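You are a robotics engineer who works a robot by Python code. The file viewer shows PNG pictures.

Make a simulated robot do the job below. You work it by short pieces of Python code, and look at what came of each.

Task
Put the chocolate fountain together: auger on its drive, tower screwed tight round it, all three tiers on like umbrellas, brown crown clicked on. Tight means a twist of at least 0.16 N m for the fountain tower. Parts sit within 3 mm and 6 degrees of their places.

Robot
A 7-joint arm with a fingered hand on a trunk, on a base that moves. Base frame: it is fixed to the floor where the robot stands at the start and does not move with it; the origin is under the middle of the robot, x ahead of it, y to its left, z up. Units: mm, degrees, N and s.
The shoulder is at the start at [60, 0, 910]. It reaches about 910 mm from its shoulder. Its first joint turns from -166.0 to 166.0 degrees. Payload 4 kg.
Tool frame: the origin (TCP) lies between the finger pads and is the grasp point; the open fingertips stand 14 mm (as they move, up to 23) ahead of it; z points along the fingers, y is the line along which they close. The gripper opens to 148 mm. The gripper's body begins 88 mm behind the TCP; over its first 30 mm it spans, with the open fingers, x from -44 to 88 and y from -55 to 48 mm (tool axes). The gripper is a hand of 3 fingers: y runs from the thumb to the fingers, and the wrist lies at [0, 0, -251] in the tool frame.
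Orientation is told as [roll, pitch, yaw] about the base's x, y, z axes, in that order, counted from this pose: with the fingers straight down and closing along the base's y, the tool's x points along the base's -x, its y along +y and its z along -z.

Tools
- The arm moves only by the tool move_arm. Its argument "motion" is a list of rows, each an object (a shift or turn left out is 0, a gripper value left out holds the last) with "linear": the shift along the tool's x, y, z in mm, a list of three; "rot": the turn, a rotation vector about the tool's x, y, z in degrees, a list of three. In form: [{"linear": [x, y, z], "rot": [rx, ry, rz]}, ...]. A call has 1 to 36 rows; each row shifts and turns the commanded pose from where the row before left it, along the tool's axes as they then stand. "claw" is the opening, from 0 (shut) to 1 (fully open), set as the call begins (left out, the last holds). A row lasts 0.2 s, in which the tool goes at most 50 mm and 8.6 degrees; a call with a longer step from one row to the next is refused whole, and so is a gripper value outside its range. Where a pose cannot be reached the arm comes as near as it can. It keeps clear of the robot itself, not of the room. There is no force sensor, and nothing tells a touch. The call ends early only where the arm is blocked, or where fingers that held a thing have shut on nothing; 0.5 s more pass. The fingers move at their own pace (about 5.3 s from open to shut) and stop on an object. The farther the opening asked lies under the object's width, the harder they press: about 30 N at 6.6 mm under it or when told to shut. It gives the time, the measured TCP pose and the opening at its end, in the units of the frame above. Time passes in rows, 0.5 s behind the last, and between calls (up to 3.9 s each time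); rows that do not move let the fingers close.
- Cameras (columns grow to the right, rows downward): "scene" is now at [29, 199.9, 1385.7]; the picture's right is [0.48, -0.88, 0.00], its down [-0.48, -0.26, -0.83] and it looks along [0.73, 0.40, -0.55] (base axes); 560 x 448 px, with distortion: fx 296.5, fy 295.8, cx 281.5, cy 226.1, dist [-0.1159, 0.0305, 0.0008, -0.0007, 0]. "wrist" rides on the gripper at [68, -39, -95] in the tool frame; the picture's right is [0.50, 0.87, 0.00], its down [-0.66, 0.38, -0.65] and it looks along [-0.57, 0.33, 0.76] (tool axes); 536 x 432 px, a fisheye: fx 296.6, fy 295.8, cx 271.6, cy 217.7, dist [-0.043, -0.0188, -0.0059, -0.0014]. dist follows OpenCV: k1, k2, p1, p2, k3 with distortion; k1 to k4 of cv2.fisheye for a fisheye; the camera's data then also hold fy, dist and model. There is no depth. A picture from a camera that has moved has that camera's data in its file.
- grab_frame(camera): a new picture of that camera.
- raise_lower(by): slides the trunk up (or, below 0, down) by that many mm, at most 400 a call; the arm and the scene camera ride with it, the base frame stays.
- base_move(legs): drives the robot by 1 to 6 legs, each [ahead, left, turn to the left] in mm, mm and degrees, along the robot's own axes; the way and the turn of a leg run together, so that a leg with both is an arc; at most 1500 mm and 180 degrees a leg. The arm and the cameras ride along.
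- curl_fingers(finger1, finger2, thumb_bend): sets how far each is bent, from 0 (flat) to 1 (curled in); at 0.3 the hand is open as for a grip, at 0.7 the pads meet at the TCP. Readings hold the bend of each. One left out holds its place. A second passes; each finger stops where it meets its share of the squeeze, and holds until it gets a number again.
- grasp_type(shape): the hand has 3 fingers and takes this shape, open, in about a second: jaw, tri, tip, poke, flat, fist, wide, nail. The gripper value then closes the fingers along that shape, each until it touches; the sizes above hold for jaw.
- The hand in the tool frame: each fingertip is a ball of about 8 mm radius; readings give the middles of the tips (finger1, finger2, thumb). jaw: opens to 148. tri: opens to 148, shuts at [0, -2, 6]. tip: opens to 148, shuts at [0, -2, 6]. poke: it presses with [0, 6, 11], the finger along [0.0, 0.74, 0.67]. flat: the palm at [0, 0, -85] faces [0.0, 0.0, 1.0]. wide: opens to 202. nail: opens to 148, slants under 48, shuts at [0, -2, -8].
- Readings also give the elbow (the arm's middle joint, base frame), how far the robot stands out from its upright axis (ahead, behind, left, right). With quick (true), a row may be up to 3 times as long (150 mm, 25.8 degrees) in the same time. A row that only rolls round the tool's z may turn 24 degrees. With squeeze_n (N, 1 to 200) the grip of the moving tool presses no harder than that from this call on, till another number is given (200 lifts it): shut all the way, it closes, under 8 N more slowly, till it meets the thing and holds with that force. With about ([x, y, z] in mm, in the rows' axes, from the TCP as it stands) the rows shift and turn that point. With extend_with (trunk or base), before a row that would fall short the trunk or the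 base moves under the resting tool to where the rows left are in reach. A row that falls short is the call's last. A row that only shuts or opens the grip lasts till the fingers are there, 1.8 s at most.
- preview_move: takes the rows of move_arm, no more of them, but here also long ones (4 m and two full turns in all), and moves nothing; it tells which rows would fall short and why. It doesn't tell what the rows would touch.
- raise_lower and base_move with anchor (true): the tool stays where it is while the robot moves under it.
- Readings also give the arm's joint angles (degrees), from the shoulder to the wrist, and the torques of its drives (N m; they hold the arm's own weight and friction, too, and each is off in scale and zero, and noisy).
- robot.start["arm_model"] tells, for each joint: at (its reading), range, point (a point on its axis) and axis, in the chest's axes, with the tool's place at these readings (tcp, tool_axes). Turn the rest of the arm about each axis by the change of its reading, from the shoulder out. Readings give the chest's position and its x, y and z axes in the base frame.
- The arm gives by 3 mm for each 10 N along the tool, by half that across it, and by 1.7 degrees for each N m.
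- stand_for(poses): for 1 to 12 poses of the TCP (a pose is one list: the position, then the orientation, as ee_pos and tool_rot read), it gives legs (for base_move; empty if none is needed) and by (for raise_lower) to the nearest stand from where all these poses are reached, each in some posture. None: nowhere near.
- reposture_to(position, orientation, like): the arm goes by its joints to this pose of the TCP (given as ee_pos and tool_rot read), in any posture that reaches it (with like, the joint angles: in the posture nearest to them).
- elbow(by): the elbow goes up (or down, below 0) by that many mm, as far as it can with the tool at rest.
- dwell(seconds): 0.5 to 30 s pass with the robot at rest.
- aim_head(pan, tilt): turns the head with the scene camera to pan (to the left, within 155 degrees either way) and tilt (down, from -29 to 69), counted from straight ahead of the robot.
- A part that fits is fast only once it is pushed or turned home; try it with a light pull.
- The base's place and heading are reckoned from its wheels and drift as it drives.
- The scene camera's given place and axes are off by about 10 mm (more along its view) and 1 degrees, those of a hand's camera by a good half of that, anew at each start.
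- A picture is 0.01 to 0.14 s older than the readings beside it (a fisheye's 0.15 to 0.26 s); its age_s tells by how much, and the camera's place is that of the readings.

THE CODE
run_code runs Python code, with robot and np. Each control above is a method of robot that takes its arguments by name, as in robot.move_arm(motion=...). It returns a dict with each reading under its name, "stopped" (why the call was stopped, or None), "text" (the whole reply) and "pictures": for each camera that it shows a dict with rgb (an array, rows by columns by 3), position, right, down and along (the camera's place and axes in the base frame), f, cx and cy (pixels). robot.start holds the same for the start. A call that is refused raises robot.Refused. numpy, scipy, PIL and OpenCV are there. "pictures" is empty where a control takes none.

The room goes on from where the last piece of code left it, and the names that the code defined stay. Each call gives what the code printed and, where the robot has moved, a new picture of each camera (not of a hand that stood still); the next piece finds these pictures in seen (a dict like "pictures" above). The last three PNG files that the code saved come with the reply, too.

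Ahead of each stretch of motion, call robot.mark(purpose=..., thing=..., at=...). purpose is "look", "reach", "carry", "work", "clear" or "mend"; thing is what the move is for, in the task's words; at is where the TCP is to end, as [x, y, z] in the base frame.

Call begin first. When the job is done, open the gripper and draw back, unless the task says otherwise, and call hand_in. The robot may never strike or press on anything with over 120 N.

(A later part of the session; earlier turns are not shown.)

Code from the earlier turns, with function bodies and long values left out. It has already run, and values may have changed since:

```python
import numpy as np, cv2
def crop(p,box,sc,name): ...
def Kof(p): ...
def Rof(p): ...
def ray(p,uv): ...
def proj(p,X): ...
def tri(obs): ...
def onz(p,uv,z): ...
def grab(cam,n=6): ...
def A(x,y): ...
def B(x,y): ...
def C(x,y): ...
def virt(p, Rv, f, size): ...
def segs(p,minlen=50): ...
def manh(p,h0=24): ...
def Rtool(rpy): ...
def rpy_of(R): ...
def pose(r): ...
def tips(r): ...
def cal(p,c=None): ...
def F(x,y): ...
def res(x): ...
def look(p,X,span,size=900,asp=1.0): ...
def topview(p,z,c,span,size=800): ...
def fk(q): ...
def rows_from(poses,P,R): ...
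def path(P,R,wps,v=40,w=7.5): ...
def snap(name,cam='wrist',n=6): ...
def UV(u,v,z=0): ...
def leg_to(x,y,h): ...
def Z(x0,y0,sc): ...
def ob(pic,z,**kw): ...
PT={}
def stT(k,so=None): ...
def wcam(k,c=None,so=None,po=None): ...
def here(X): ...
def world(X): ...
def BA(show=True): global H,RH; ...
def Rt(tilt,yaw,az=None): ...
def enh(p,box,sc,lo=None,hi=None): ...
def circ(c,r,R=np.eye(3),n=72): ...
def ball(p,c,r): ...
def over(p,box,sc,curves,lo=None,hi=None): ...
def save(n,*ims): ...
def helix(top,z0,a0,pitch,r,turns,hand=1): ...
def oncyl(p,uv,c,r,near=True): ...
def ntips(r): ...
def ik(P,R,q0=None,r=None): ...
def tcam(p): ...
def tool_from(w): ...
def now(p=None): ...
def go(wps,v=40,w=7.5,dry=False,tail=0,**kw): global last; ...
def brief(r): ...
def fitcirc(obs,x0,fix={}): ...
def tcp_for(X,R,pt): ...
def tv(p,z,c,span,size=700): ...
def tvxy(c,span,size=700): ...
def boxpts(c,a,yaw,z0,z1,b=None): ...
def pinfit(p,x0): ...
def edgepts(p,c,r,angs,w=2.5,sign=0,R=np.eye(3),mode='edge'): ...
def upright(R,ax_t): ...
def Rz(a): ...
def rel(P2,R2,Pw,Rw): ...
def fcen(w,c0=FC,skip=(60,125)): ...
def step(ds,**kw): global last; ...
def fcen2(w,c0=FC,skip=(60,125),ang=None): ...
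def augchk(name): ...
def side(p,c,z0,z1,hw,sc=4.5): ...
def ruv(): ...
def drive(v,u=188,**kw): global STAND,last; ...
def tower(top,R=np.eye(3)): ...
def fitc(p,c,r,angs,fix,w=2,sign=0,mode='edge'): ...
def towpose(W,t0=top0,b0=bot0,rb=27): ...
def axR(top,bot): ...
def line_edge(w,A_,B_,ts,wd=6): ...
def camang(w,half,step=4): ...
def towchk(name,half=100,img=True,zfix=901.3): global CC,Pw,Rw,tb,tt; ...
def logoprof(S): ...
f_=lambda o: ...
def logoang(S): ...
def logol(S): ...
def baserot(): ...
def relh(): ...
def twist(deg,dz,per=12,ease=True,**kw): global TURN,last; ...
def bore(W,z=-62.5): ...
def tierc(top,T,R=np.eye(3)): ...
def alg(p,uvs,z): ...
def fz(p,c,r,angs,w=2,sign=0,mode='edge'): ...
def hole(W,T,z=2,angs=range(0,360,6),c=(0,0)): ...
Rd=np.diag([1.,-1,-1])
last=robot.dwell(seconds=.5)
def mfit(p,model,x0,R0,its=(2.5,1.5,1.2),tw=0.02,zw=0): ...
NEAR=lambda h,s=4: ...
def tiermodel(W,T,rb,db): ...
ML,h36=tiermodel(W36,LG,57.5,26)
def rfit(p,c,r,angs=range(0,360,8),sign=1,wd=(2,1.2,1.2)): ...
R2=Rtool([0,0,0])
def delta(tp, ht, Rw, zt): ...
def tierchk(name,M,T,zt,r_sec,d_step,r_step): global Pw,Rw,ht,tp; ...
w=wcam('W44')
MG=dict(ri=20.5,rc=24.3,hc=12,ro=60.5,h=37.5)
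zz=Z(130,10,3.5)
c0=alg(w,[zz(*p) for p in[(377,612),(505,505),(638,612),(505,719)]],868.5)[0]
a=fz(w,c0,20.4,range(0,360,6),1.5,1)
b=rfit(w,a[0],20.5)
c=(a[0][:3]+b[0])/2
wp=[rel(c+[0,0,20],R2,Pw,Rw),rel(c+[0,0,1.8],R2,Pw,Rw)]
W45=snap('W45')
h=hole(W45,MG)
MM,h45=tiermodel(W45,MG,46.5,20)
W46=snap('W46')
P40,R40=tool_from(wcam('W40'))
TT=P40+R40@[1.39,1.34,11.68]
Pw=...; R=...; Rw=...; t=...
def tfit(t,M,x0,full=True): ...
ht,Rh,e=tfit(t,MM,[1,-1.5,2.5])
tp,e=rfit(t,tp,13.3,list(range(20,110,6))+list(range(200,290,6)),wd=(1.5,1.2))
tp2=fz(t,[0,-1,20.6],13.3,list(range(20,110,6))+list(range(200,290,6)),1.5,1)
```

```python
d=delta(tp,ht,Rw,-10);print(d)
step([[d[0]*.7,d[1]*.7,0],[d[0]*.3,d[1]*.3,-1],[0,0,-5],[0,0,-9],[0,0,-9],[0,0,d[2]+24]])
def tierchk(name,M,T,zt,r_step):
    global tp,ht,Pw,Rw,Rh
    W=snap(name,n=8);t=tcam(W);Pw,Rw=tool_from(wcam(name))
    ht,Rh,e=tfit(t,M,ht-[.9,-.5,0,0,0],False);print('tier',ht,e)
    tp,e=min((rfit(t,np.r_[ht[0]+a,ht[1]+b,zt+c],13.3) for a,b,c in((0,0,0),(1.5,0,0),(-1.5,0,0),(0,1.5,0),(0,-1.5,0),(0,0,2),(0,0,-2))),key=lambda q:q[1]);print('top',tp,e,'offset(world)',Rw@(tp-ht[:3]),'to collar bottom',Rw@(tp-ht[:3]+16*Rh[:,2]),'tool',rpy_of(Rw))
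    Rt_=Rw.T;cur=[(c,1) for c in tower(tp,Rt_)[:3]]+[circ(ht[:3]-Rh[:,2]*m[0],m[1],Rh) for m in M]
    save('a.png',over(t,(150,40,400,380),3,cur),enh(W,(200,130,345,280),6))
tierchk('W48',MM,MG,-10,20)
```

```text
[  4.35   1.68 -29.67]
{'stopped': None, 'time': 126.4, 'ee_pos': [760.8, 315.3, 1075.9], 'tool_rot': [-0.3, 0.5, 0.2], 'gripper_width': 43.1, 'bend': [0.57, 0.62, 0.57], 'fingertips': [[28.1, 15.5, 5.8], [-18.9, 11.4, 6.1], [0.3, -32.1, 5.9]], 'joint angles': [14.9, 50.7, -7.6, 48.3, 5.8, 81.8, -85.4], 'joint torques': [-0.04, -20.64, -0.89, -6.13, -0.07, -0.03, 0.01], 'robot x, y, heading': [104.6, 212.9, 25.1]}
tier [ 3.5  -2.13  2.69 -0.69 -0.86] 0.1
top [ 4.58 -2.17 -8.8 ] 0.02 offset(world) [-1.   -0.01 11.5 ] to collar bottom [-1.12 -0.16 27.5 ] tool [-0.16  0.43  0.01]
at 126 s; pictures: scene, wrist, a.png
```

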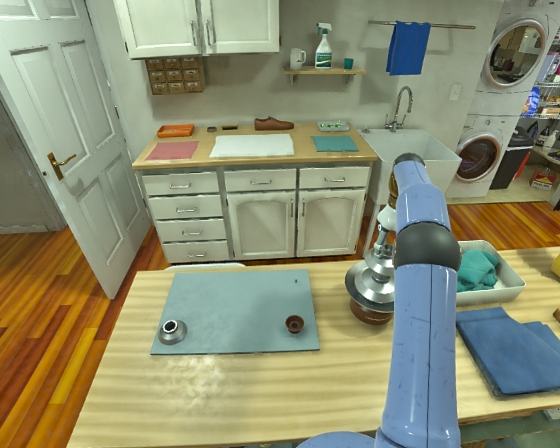

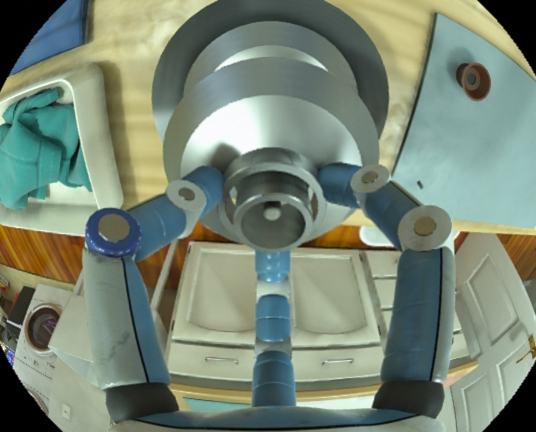

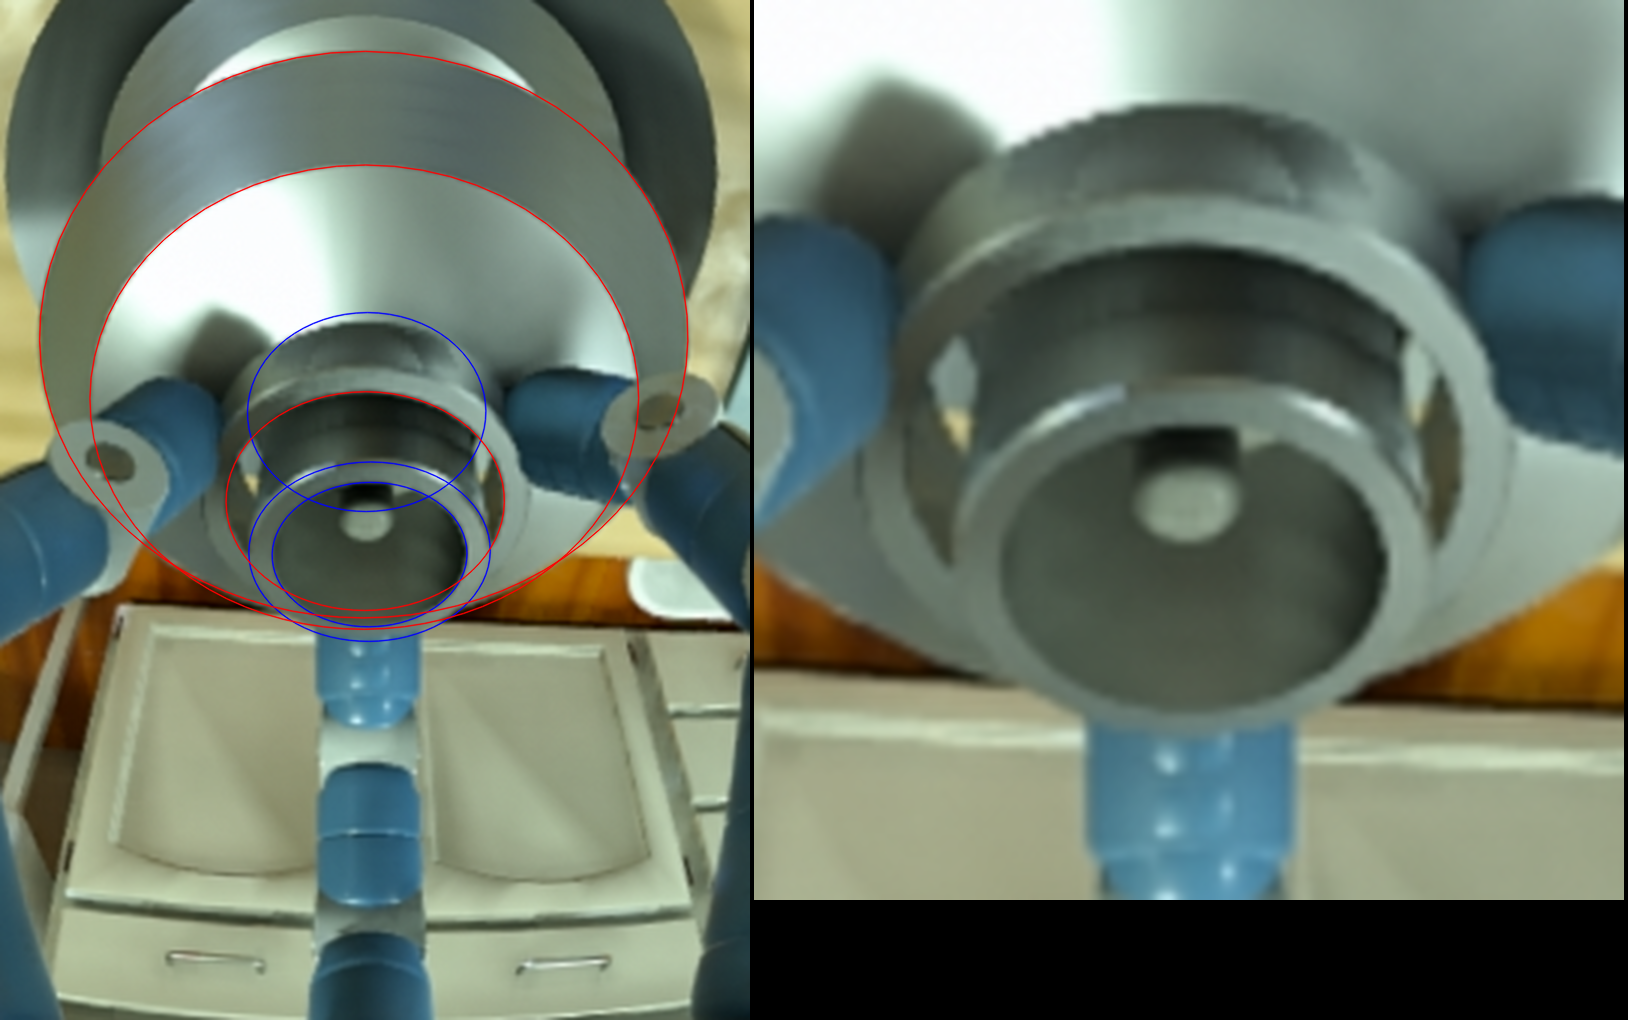

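```python
step([[-.8,0,-2.5],[0,0,-2.5],[0,0,-2],[0,0,-2],[0,0,-2],[0,0,-2]])
tierchk('W49',MM,MG,-22,20)
```

```text
{'stopped': None, 'time': 128.0, 'ee_pos': [761.2, 316.0, 1064.1], 'tool_rot': [-0.3, 0.4, 0.2], 'gripper_width': 42.2, 'bend': [0.57, 0.62, 0.57], 'fingertips': [[28.1, 15.5, 5.8], [-18.9, 11.6, 5.9], [0.3, -32.1, 5.9]], 'joint angles': [14.9, 50.7, -7.5, 50.6, 5.7, 79.5, -85.5], 'joint torques': [0.11, -20.1, -0.75, -5.82, -0.04, 0.02, 0.03], 'robot x, y, heading': [104.6, 212.9, 25.1]}
tier [ 3.43 -2.2   2.66 -1.04 -0.81] 0.1
top [  4.32  -2.1  -22.79] 0.08 offset(world) [-0.67  0.18 25.45] to collar bottom [-0.76 -0.05 41.45] tool [-0.2   0.49 -0.06]
at 128 s; pictures: scene, wrist, a.png
```

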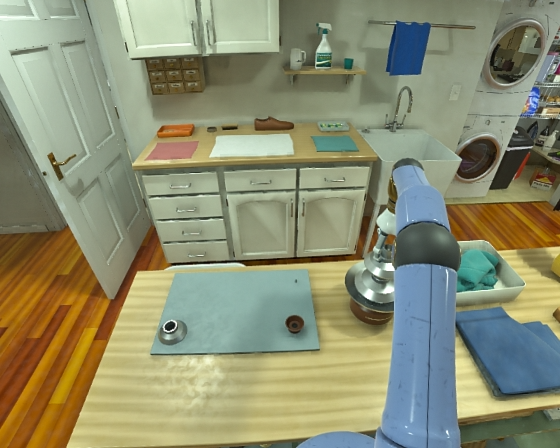

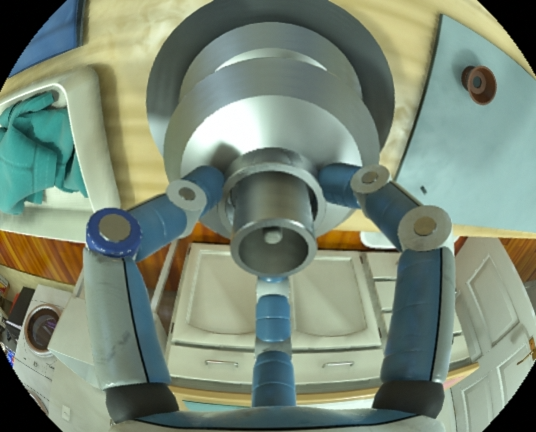

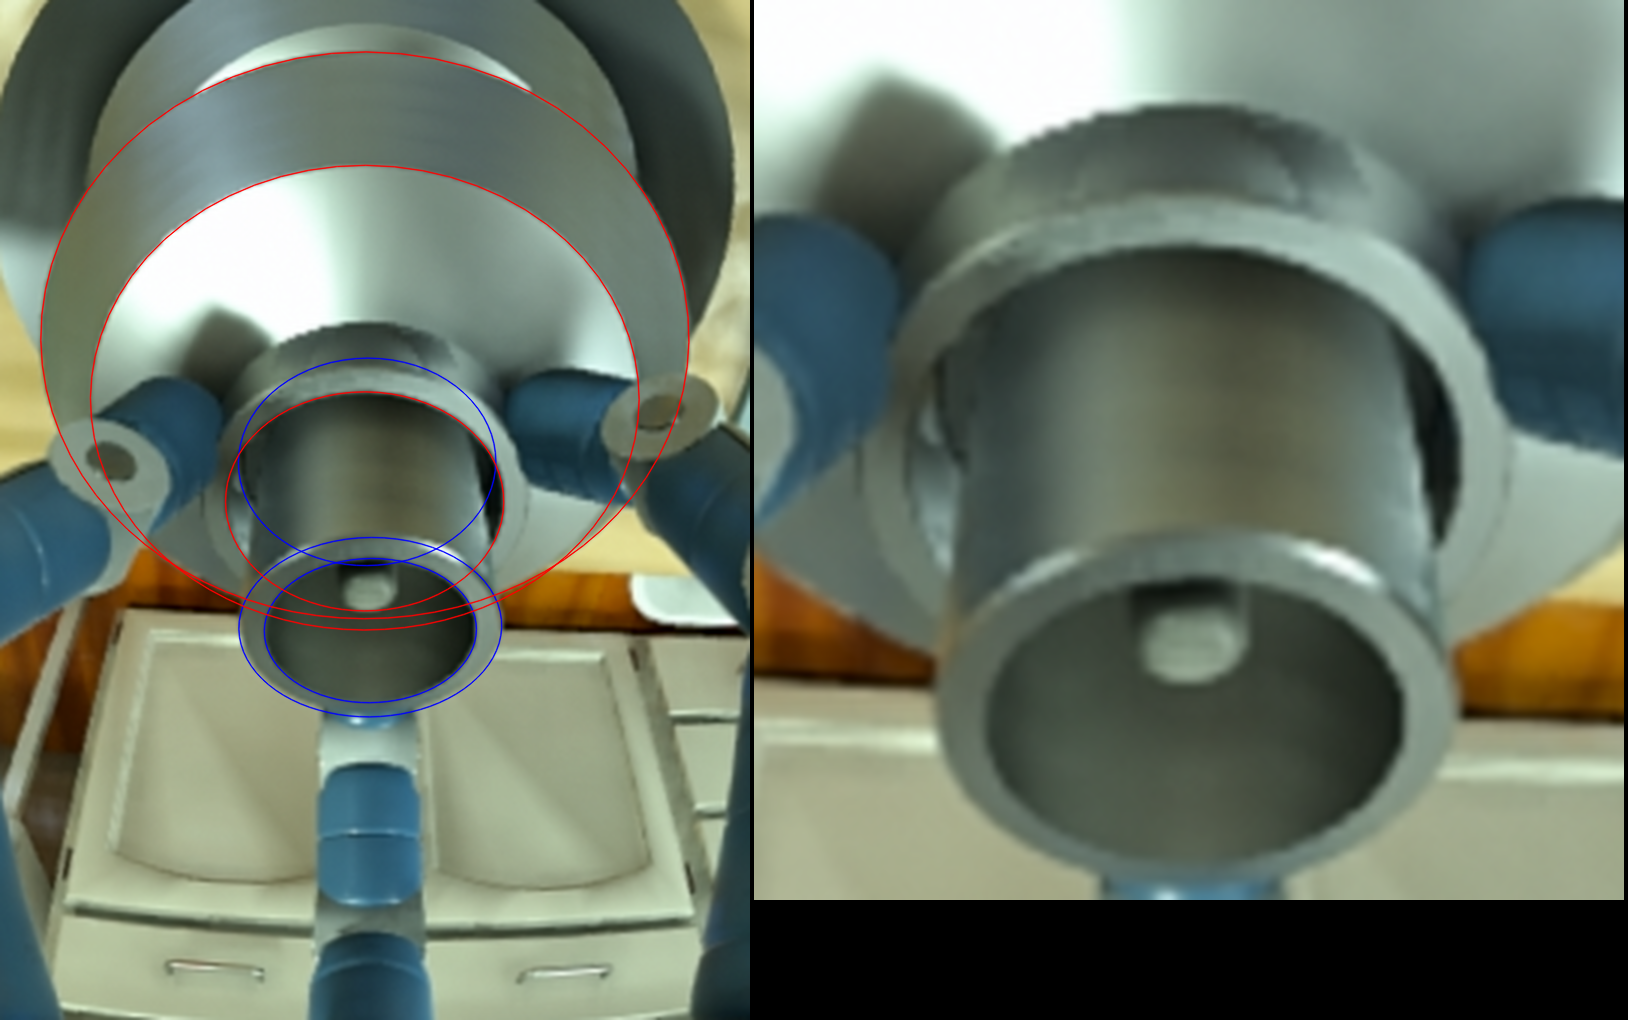

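```python
step([[-.4,0,-4],[0,0,-7],[0,0,-8],[0,0,-8],[0,0,-5],[0,0,-3],[0,0,-2.5]])
tierchk('W50',MM,MG,-60,20)
```

```text
{'stopped': None, 'time': 129.6, 'ee_pos': [760.6, 314.2, 1026.2], 'tool_rot': [-0.2, 0.3, 0.1], 'gripper_width': 42.2, 'bend': [0.57, 0.62, 0.57], 'fingertips': [[28.1, 15.5, 5.8], [-18.9, 11.6, 5.9], [0.3, -32.1, 5.9]], 'joint angles': [14.8, 51.7, -7.2, 55.1, 5.7, 73.8, -85.7], 'joint torques': [0.03, -17.14, -0.59, -4.4, -0.09, 0.11, 0.0], 'robot x, y, heading': [104.6, 212.9, 25.1]}
tier [ 4.06 -2.28  1.07 -1.65 -2.21] 0.1
top [  4.29  -1.74 -58.5 ] 0.1 offset(world) [ 0.03  0.85 59.56] to collar bottom [-0.52  0.48 75.55] tool [-0.3   0.25 -0.  ]
at 130 s; pictures: scene, wrist, a.png
```

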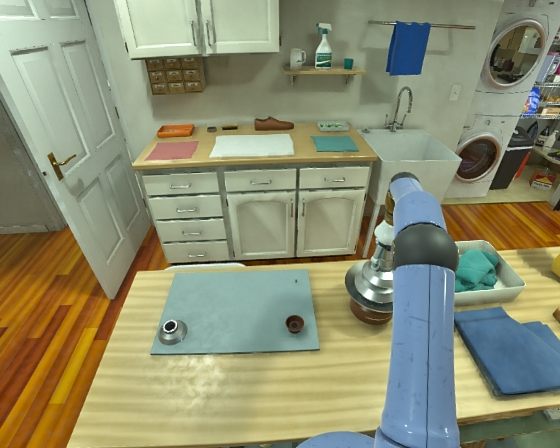

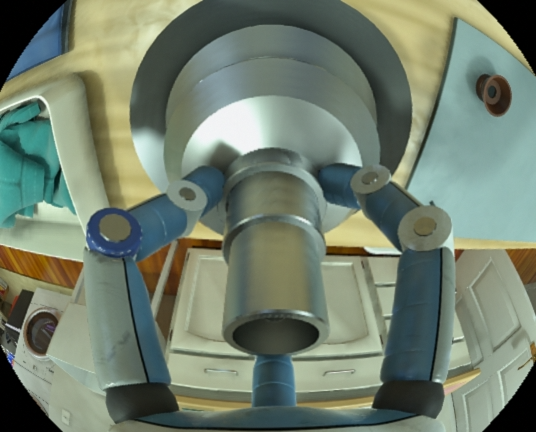

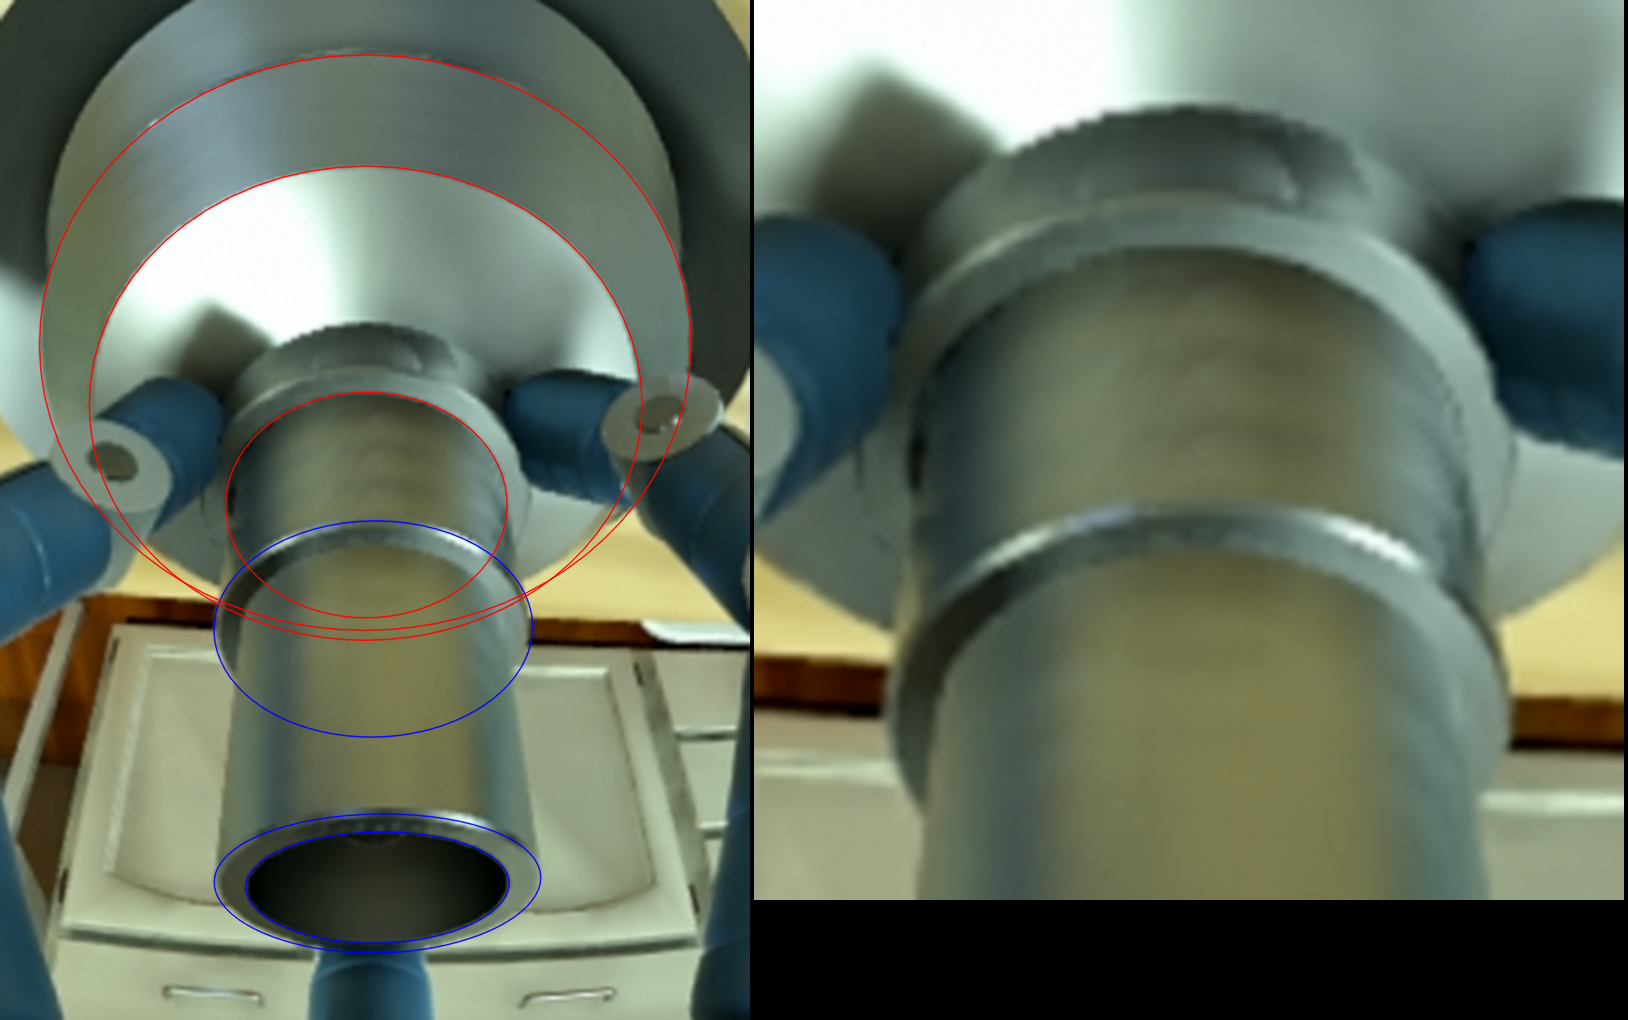

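```python
P,R=now()
robot.mark(purpose='clear',thing='middle tier',at=list(P+[-4,-2,98]))
step([[0,0,.7],[-1.5,-.7,.7],[-2,-1,3],[0,0,14],[0,0,28],[0,0,32],[0,0,20]],claw=.39)
W51=snap('W51');w=wcam('W51');tw_,e=rfit(w,TT,13.3,wd=(3,2,1.2,1.2));print(tw_,e)
def wmodel(M,w,half=(100,60,70)):
    return [(m[0],m[1],camang(w,h)) for m,h in zip(M,half)]
xm=mfit(w,wmodel(MM,w),tw_-[0,0,62.5],np.eye(3),tw=.1);xl=mfit(w,wmodel(ML,w)[1:],tw_-[0,0,108],np.eye(3),tw=.3);print(xm[0]-np.r_[tw_,0,0],xm[2],xl[0]-np.r_[tw_,0,0],xl[2])
save('a.png',over(w,(160,0,380,220),4,tower(tw_)[:3]+[(circ(tw_-[0,0,63+m[0]],m[1]),1) for m in MM]+[(circ(tw_-[0,0,108+m[0]],m[1]),2) for m in ML[1:]]))
SM=PT['small']+[0,0,1.5];tg=here(SM)+[0,0,36]
robot.mark(purpose='reach',thing='small tier',at=list(tg))
drive(235,190)
print(ik(tg,R2))
go([(tg+UV(3,-30,45),R2),(tg,R2)],v=40,claw=.37)
W52=snap('W52');S52=snap('S52','scene');w=wcam('W52')
SG_=dict(ri=17.05,rc=20.85,hc=12,ro=45.7,h=33)
save('b.png',over(w,(130,10,410,280),3.5,tierc(SM,SG_)),enh(S52,(355,230,445,335),8))
```

```text
{'stopped': None, 'time': 132.3, 'ee_pos': [755.5, 313.6, 1123.5], 'tool_rot': [-0.1, 0.4, 0.1], 'gripper_width': 57.7, 'bend': [0.54, 0.54, 0.54], 'fingertips': [[31.4, 18.9, 6.3], [-32.3, 19.3, 5.7], [-0.5, -36.8, 7.0]], 'joint angles': [14.6, 49.0, -9.6, 43.1, 7.0, 88.7, -85.9], 'joint torques': [0.23, -18.9, -0.72, -6.18, -0.01, 0.08, -0.01], 'robot x, y, heading': [104.6, 212.9, 25.1]}
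[ 758.    310.38 1087.99] 0.01
[ -0.85  -1.2  -59.61   1.35  -1.73] 0.12 [  -2.4    -0.31 -104.63    0.15   -2.1 ] 0.2
from [184.55 148.96   0.  ] leg [5.743025590585998, 86.0171876817799, 0.0]
{'stopped': None, 'time': 133.9, 'ee_pos': [724.0, 389.9, 1123.3], 'tool_rot': [-0.1, 0.4, 0.1], 'gripper_width': 57.7, 'bend': [0.54, 0.54, 0.54], 'fingertips': [[31.4, 18.9, 6.3], [-32.3, 19.3, 5.7], [-0.5, -36.8, 7.0]], 'joint angles': [14.6, 49.0, -9.6, 43.0, 7.0, 88.8, -85.9], 'joint torques': [0.14, -19.47, -0.74, -6.19, 0.02, 0.06, 0.01], 'robot x, y, heading': [76.3, 296.4, 25.1]}
at [194.04 236.62   0.  ]
(array([-40. ,  66.4,  -9.5,  49.8,   9.6,  64.5, -32.7]), 0.0)
{'stopped': None, 'time': 137.7, 'ee_pos': [430.5, 874.0, 896.4], 'tool_rot': [0.0, 0.1, 0.0], 'gripper_width': 55.4, 'bend': [0.56, 0.56, 0.55], 'fingertips': [[30.1, 18.5, 5.9], [-30.2, 17.2, 5.1], [0.2, -35.2, 5.7]], 'joint angles': [-37.5, 67.1, -3.5, 48.2, 3.8, 64.9, -30.2], 'joint torques': [0.28, -21.93, -0.12, -5.65, 0.04, 0.0, -0.03], 'robot x, y, heading': [76.4, 296.1, 25.1]}
now [430.19 872.48 897.67] [-0.04  0.17  0.04] err [-0.29  1.97 -0.98]
at 138 s; pictures: scene, wrist, a.png, b.png
```

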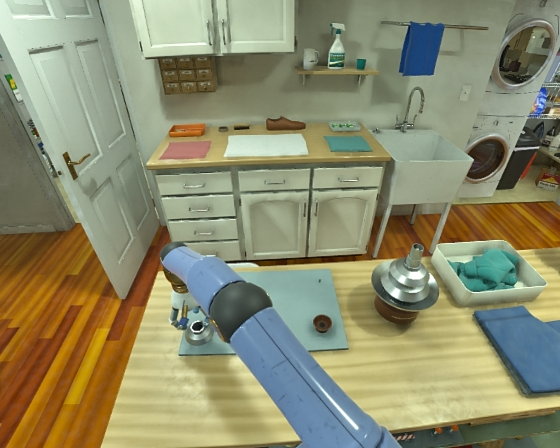

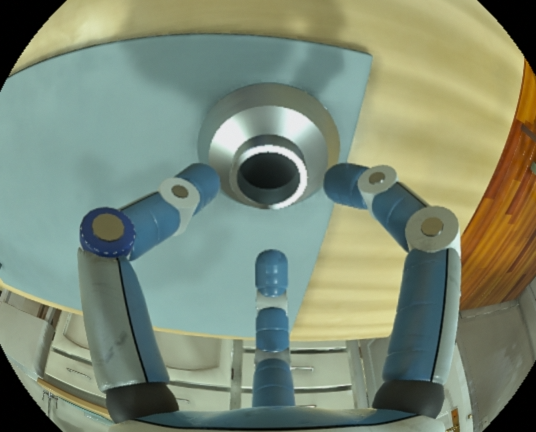

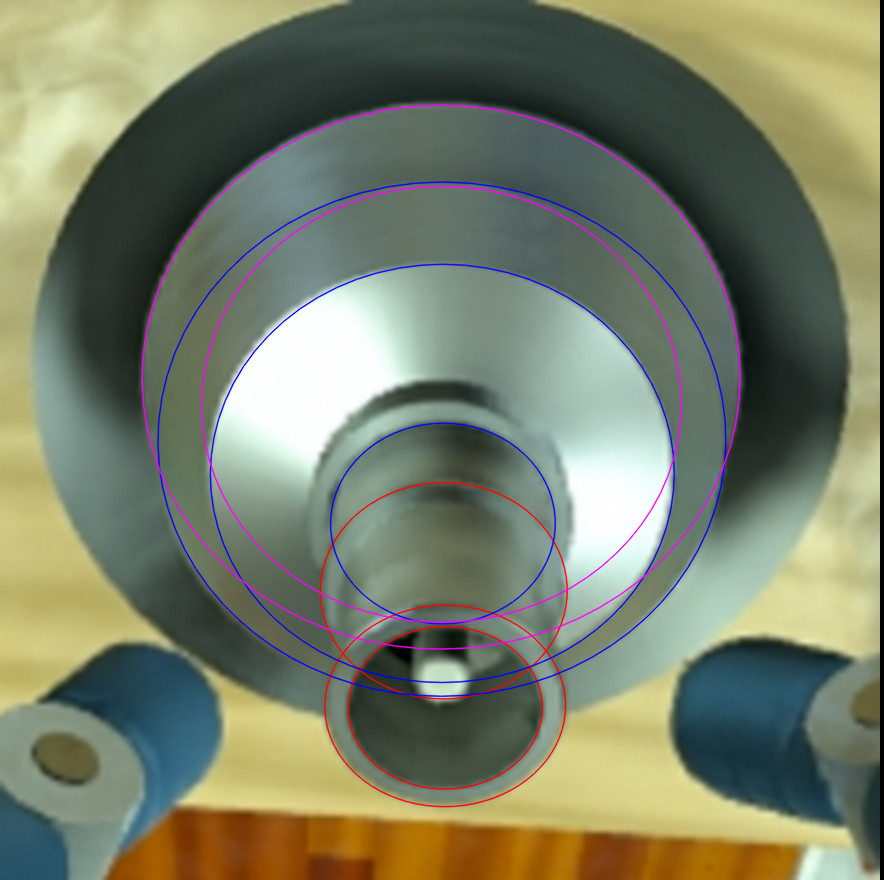

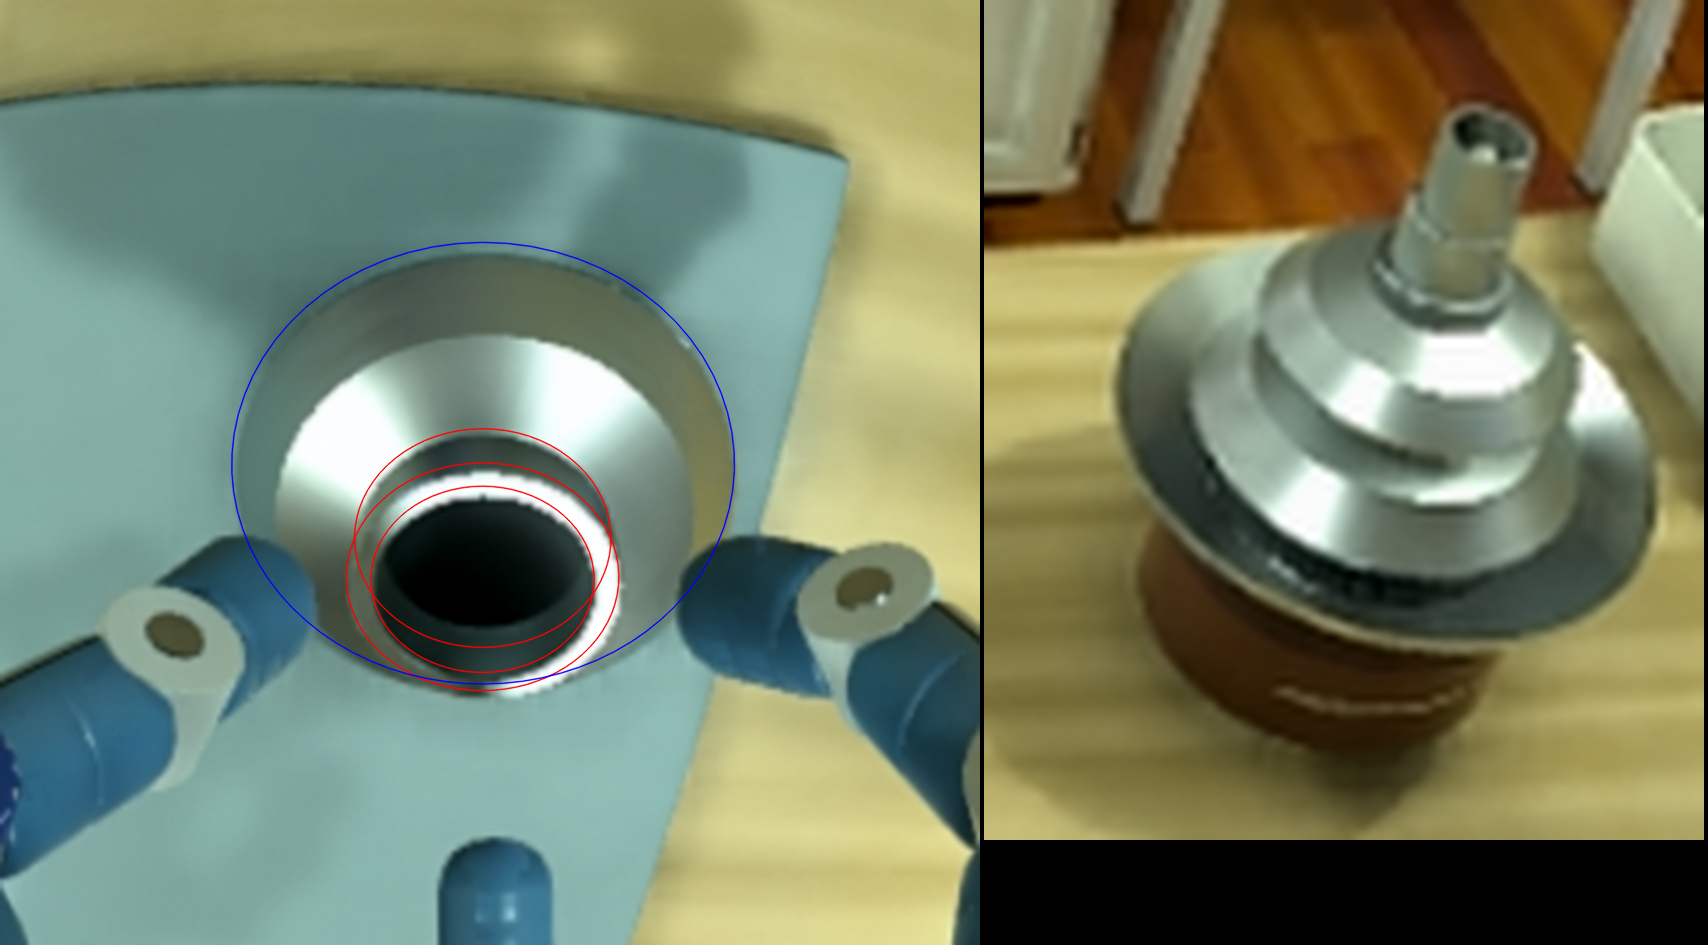

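```python
c0=alg(w,[zz(*p) for p in[(376,590),(485,498),(596,590),(485,681)]],862.5)[0]
a=fz(w,c0,17,range(0,360,6),1.5,1);b=rfit(w,a[0],17.0);print(a,b,fz(w,np.r_[a[0][:2],830],45.7,camang(w,90),3))
c=(a[0][:3]+b[0])/2;Pw,Rw=tool_from(w)
wp=[rel(c+[0,0,20],R2,Pw,Rw),rel(c+[0,0,2.2],R2,Pw,Rw)]
robot.mark(purpose='reach',thing='small tier',at=list(wp[-1][0]))
go(wp,v=9)
W53=snap('W53');h=hole(W53,SG_);print(h)
MS,h53=tiermodel(W53,SG_,35.5,19)
save('a.png',over(tcam(W53),(110,10,430,310),3,tierc(h[0],SG_,Rd)))
```

```text
(array([433.1 , 871.09, 862.5 ,  17.04]), 0.14) (array([432.92, 871.  , 862.8 ]), 0.11) (array([434.06, 870.73, 830.  ,  46.48]), 0.16)
{'stopped': None, 'time': 139.0, 'ee_pos': [432.2, 872.2, 864.6], 'tool_rot': [0.1, 0.1, 0.1], 'gripper_width': 55.4, 'bend': [0.56, 0.56, 0.55], 'fingertips': [[30.1, 18.5, 5.9], [-30.2, 17.2, 5.1], [0.2, -35.2, 5.7]], 'joint angles': [-37.1, 69.9, -3.2, 48.5, 3.7, 61.8, -30.5], 'joint torques': [0.1, -21.97, -0.4, -5.47, 0.03, -0.05, 0.05], 'robot x, y, heading': [76.4, 296.1, 25.1]}
now [431.69 870.49 864.37] [0.   0.28 0.07] err [-0.07 -1.22 -0.48]
(array([0.16, 0.93, 3.27]), 0.1)
ring 18.799999999999915 35.636663009389636 [-0.11 -0.13]
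ring 34.30000000000036 45.158534205392485 [-0.    0.01]
at 139 s; pictures: scene, wrist, a.png
```

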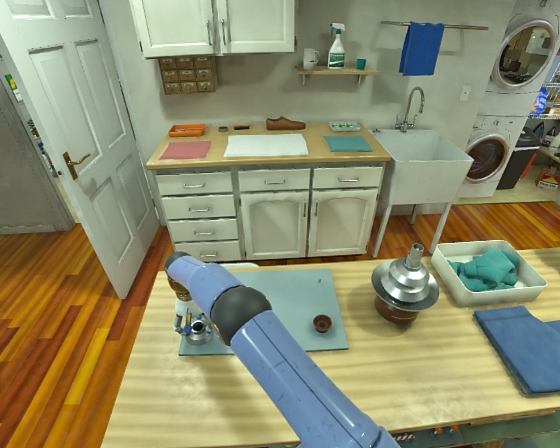

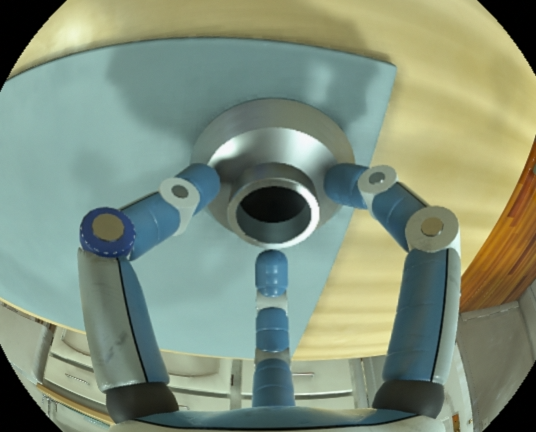

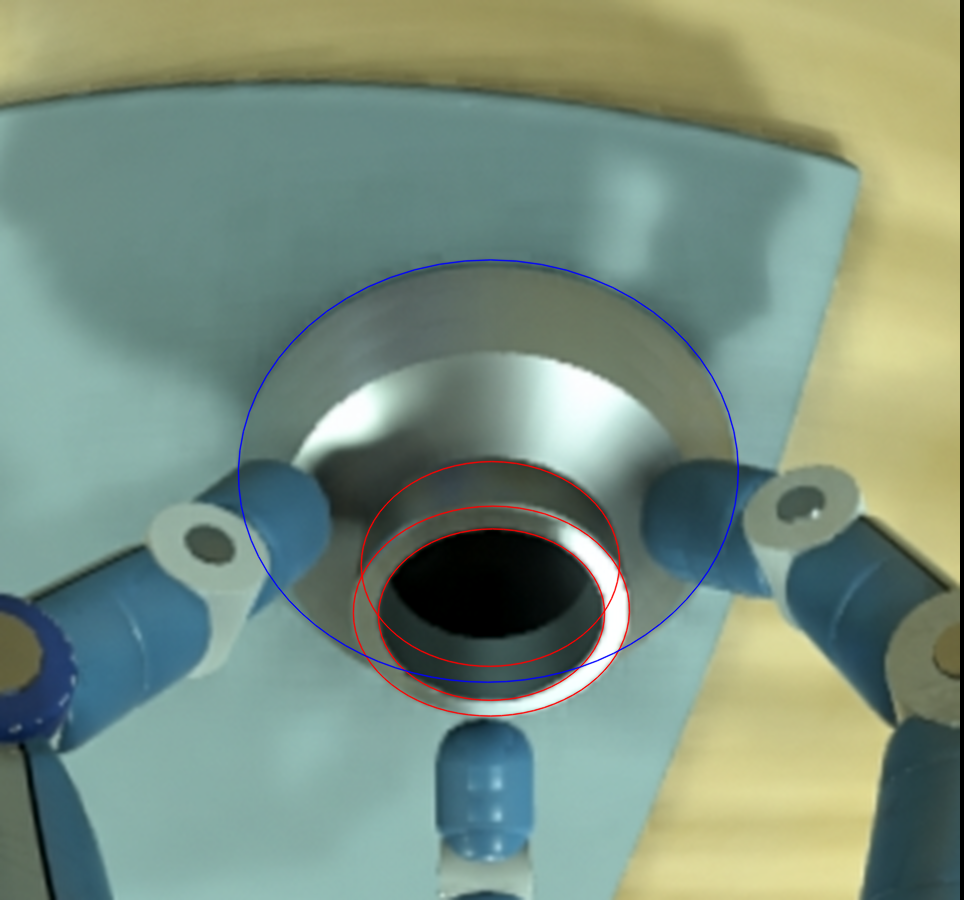

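```python
P,R=now()
step([R@[0,.7,.6]]+[[0,0,0]]*5,claw=0,squeeze_n=10)
W54=snap('W54');ht,_,e=tfit(tcam(W54),MS,[0,0,2.7]);print(ht,e)
if 34<last['gripper_width']<43 and ht[2]<4.5:
    P,R=now();T_=here(TT)
    robot.mark(purpose='carry',thing='small tier',at=list(T_+[0,0,-16]))
    go([(P+[0,0,20],R2),(P+UV(10,-130,130),R2),(T_+UV(0,172,50),R2)],v=32)
    drive(155,192)
    W55=snap('W55');t=tcam(W55);w=wcam('W55');Pw,Rw=tool_from(w);ht,Rh,e=tfit(t,MS,ht);print(ht,e,Pw-TT)
    save('a.png',over(w,(60,0,400,300),4,tower(TT)[:2]+[(circ(Pw+Rw@(ht[:3]-Rh[:,2]*m[0]),m[1],Rw@Rh),1) for m in MS]))
```

```text
{'stopped': None, 'time': 141.6, 'ee_pos': [430.7, 873.1, 863.8], 'tool_rot': [0.1, 0.1, 0.1], 'gripper_width': 39.1, 'bend': [0.59, 0.62, 0.59], 'fingertips': [[25.7, 15.0, 5.5], [-19.3, 11.6, 5.0], [-0.1, -27.0, 6.1]], 'joint angles': [-37.2, 70.2, -3.2, 47.8, 3.7, 62.0, -30.3], 'joint torques': [0.06, -21.8, -0.55, -5.73, -0.01, 0.03, 0.04], 'robot x, y, heading': [76.4, 296.1, 25.1]}
[ 1.58  0.52  1.6  -0.17 -0.47] 0.08
{'stopped': None, 'time': 146.0, 'ee_pos': [684.3, 466.7, 1140.4], 'tool_rot': [0.0, -0.1, 0.2], 'gripper_width': 38.7, 'bend': [0.59, 0.62, 0.59], 'fingertips': [[24.6, 15.0, 6.0], [-20.1, 11.3, 4.2], [-0.1, -27.0, 6.1]], 'joint angles': [7.1, 41.3, -6.7, 54.1, 4.4, 84.7, -77.3], 'joint torques': [-0.27, -18.56, -0.67, -5.89, -0.09, -0.05, 0.06], 'robot x, y, heading': [76.4, 296.1, 25.1]}
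now [ 682.93  465.67 1141.  ] [-0.12  0.02  0.06] err [-1.54 -1.88  3.4 ]
from [194.01 236.3    0.  ] leg [-2.2859240746878635, -81.29491037611642, 0.0]
{'stopped': None, 'time': 147.6, 'ee_pos': [715.3, 395.0, 1138.9], 'tool_rot': [0.0, -0.1, 0.3], 'gripper_width': 38.7, 'bend': [0.59, 0.62, 0.59], 'fingertips': [[24.6, 15.0, 6.0], [-20.1, 11.3, 4.2], [-0.1, -27.0, 6.1]], 'joint angles': [7.0, 41.2, -6.7, 54.2, 4.4, 84.7, -77.2], 'joint torques': [0.01, -18.42, -0.94, -6.22, -0.11, 0.01, 0.03], 'robot x, y, heading': [103.4, 217.9, 25.5]}
at [185.57 154.     0.  ]
[ 1.24  1.22  2.42  0.59 -0.31] 0.11 [-41.92  81.51  54.34]
at 148 s; pictures: scene, wrist, a.png
```

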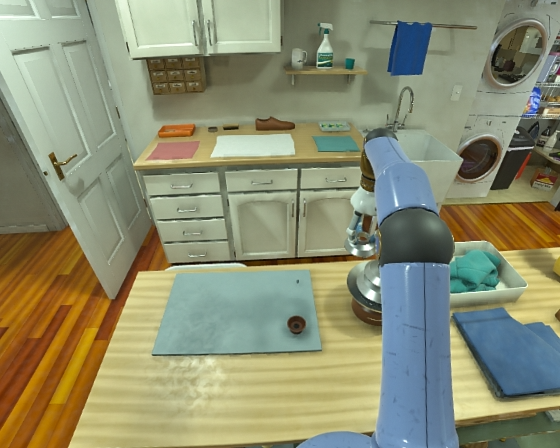

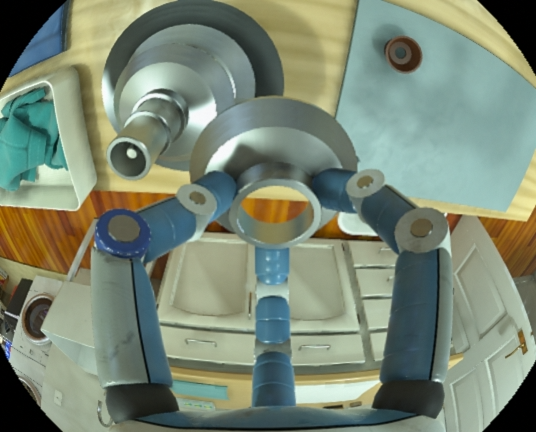

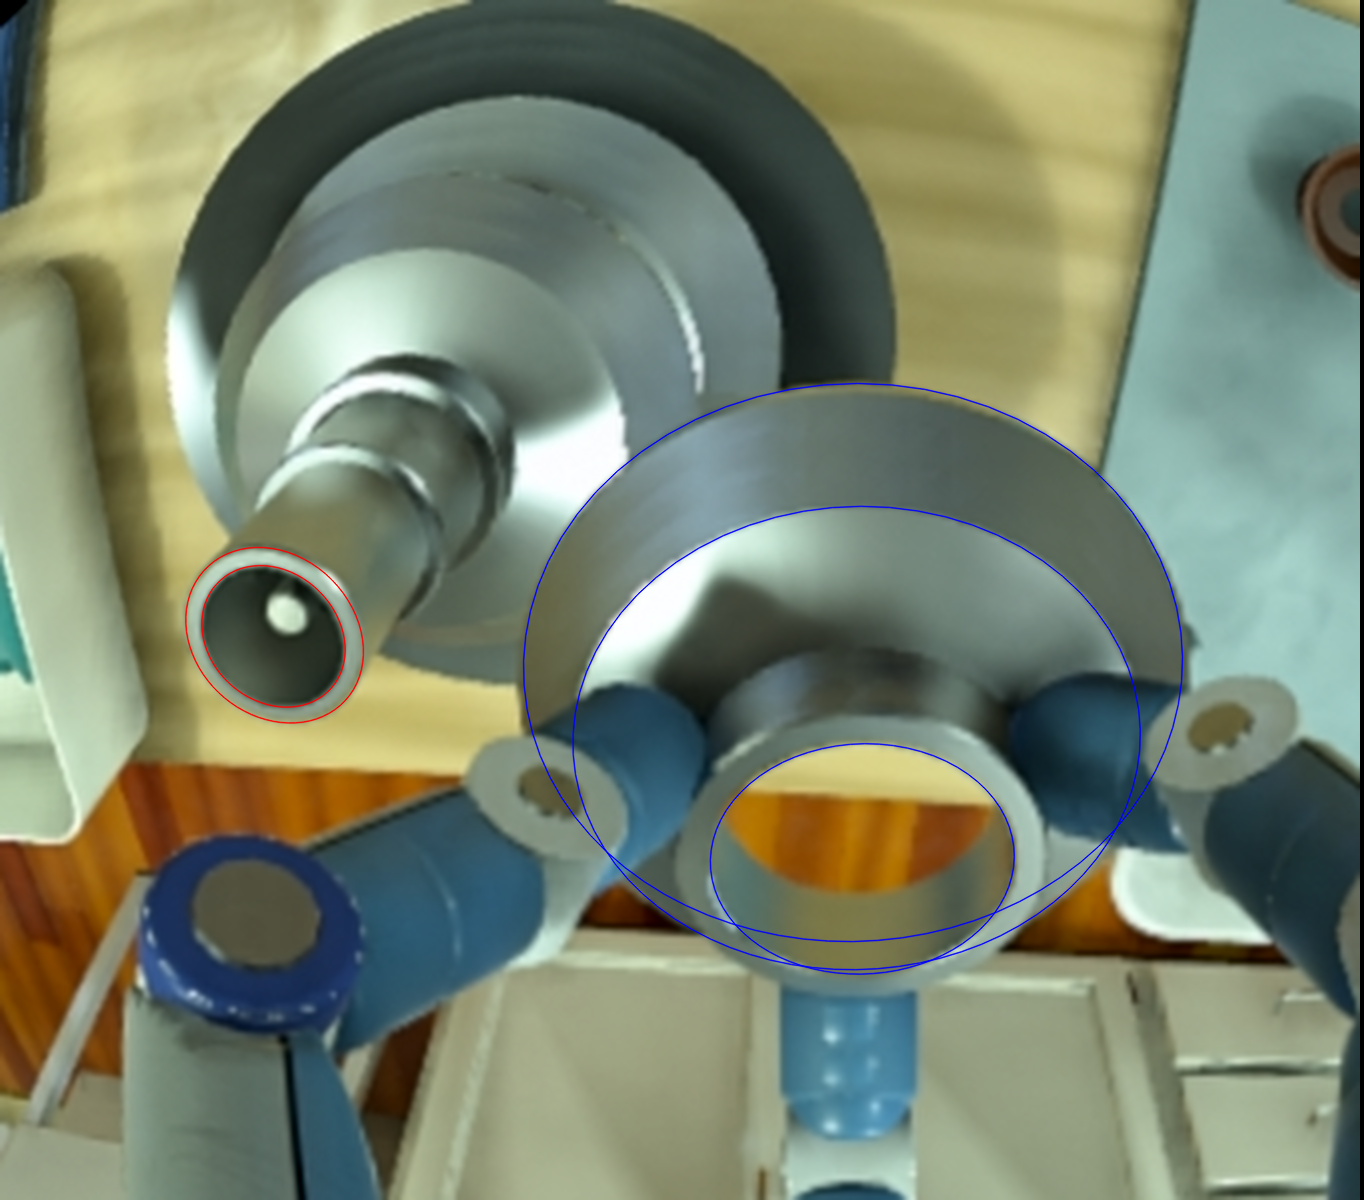

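```python
a=fz(w,TT,13.3,range(0,360,8),1.5,1);print(a);TT=a[0][:3]
wp=[rel(tcp_for(TT+[0,0,z]+UV(0,v),R2,ht[:3]),R2,Pw,Rw) for v,z in((25,44),(0,32),(0,21))]
go(wp,v=16)
def smallchk(name,dz,angs=list(range(50,130,5))+list(range(170,260,5))):
    global tp,ht,Pw,Rw,Rh
    W=snap(name,n=12);t=tcam(W);w=wcam(name);Pw,Rw=tool_from(w)
    ht,Rh,e=tfit(t,MS,ht-[.9,-.5,0,0,0],dz>-2);print('tier',ht,e)
    t0=(TT-Pw)@Rw;print('pred',t0)
    tp,e=min((rfit(t,t0+[a,b,0],13.3,angs,wd=(1.5,1.2,1.)) for a,b in((0,0),(1.5,0),(-1.5,0),(0,1.5),(0,-1.5))),key=lambda q:q[1]);print('top',tp,e,'to collar bottom',Rw@(tp-ht[:3]+16*Rh[:,2]),rpy_of(Rw))
    lr=fz(w,TT-[0,0,149],75.3,camang(w,75),3);br=fz(w,np.r_[TT[:2],936],106,camang(w,95),3.5);print('large rim',lr,'bowl',br,'collar bottom',Pw+Rw@(ht[:3]-16*Rh[:,2]),'top',Pw+Rw@tp)
    cur=[(circ(tp,13.3),1),(circ(tp,16.5),1),circ(ht[:3],17.05,Rh),(circ(ht[:3]-16*Rh[:,2],17.2,Rh),2)]
    save('a.png',over(t,(215,150,335,260),7,cur),enh(W,(215,150,335,260),7))
smallchk('W56',21)
```

```text
(array([ 757.37,  310.19, 1087.6 ,   13.25]), 0.05)
{'stopped': None, 'time': 149.7, 'ee_pos': [758.7, 312.8, 1107.3], 'tool_rot': [0.0, -0.1, 0.3], 'gripper_width': 38.7, 'bend': [0.59, 0.62, 0.59], 'fingertips': [[24.6, 15.0, 6.0], [-20.1, 11.3, 4.2], [-0.1, -27.0, 6.1]], 'joint angles': [16.4, 48.8, -6.5, 46.0, 4.8, 85.3, -85.7], 'joint torques': [0.29, -19.4, -0.62, -6.31, -0.02, 0.08, -0.01], 'robot x, y, heading': [103.3, 218.2, 25.5]}
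now [ 757.76  310.6  1109.64] [-0.1   0.    0.05] err [-0.37  0.53 -1.39]
tier [ 1.36  1.37  2.02  0.84 -0.17] 0.1
pred [ 0.87  0.73 22.03]
top [ 1.31  1.1  22.81] 0.05 to collar bottom [-0.   -0.05 -4.79] [-0.1   0.   -0.03]
large rim (array([756.09, 309.84, 938.6 ,  75.59]), 0.09) bowl (array([756.66, 310.  , 936.  , 105.74]), 0.13) collar bottom [ 756.93  310.61 1091.61] top [ 756.92  310.56 1086.82]
at 150 s; pictures: scene, wrist, a.png
```

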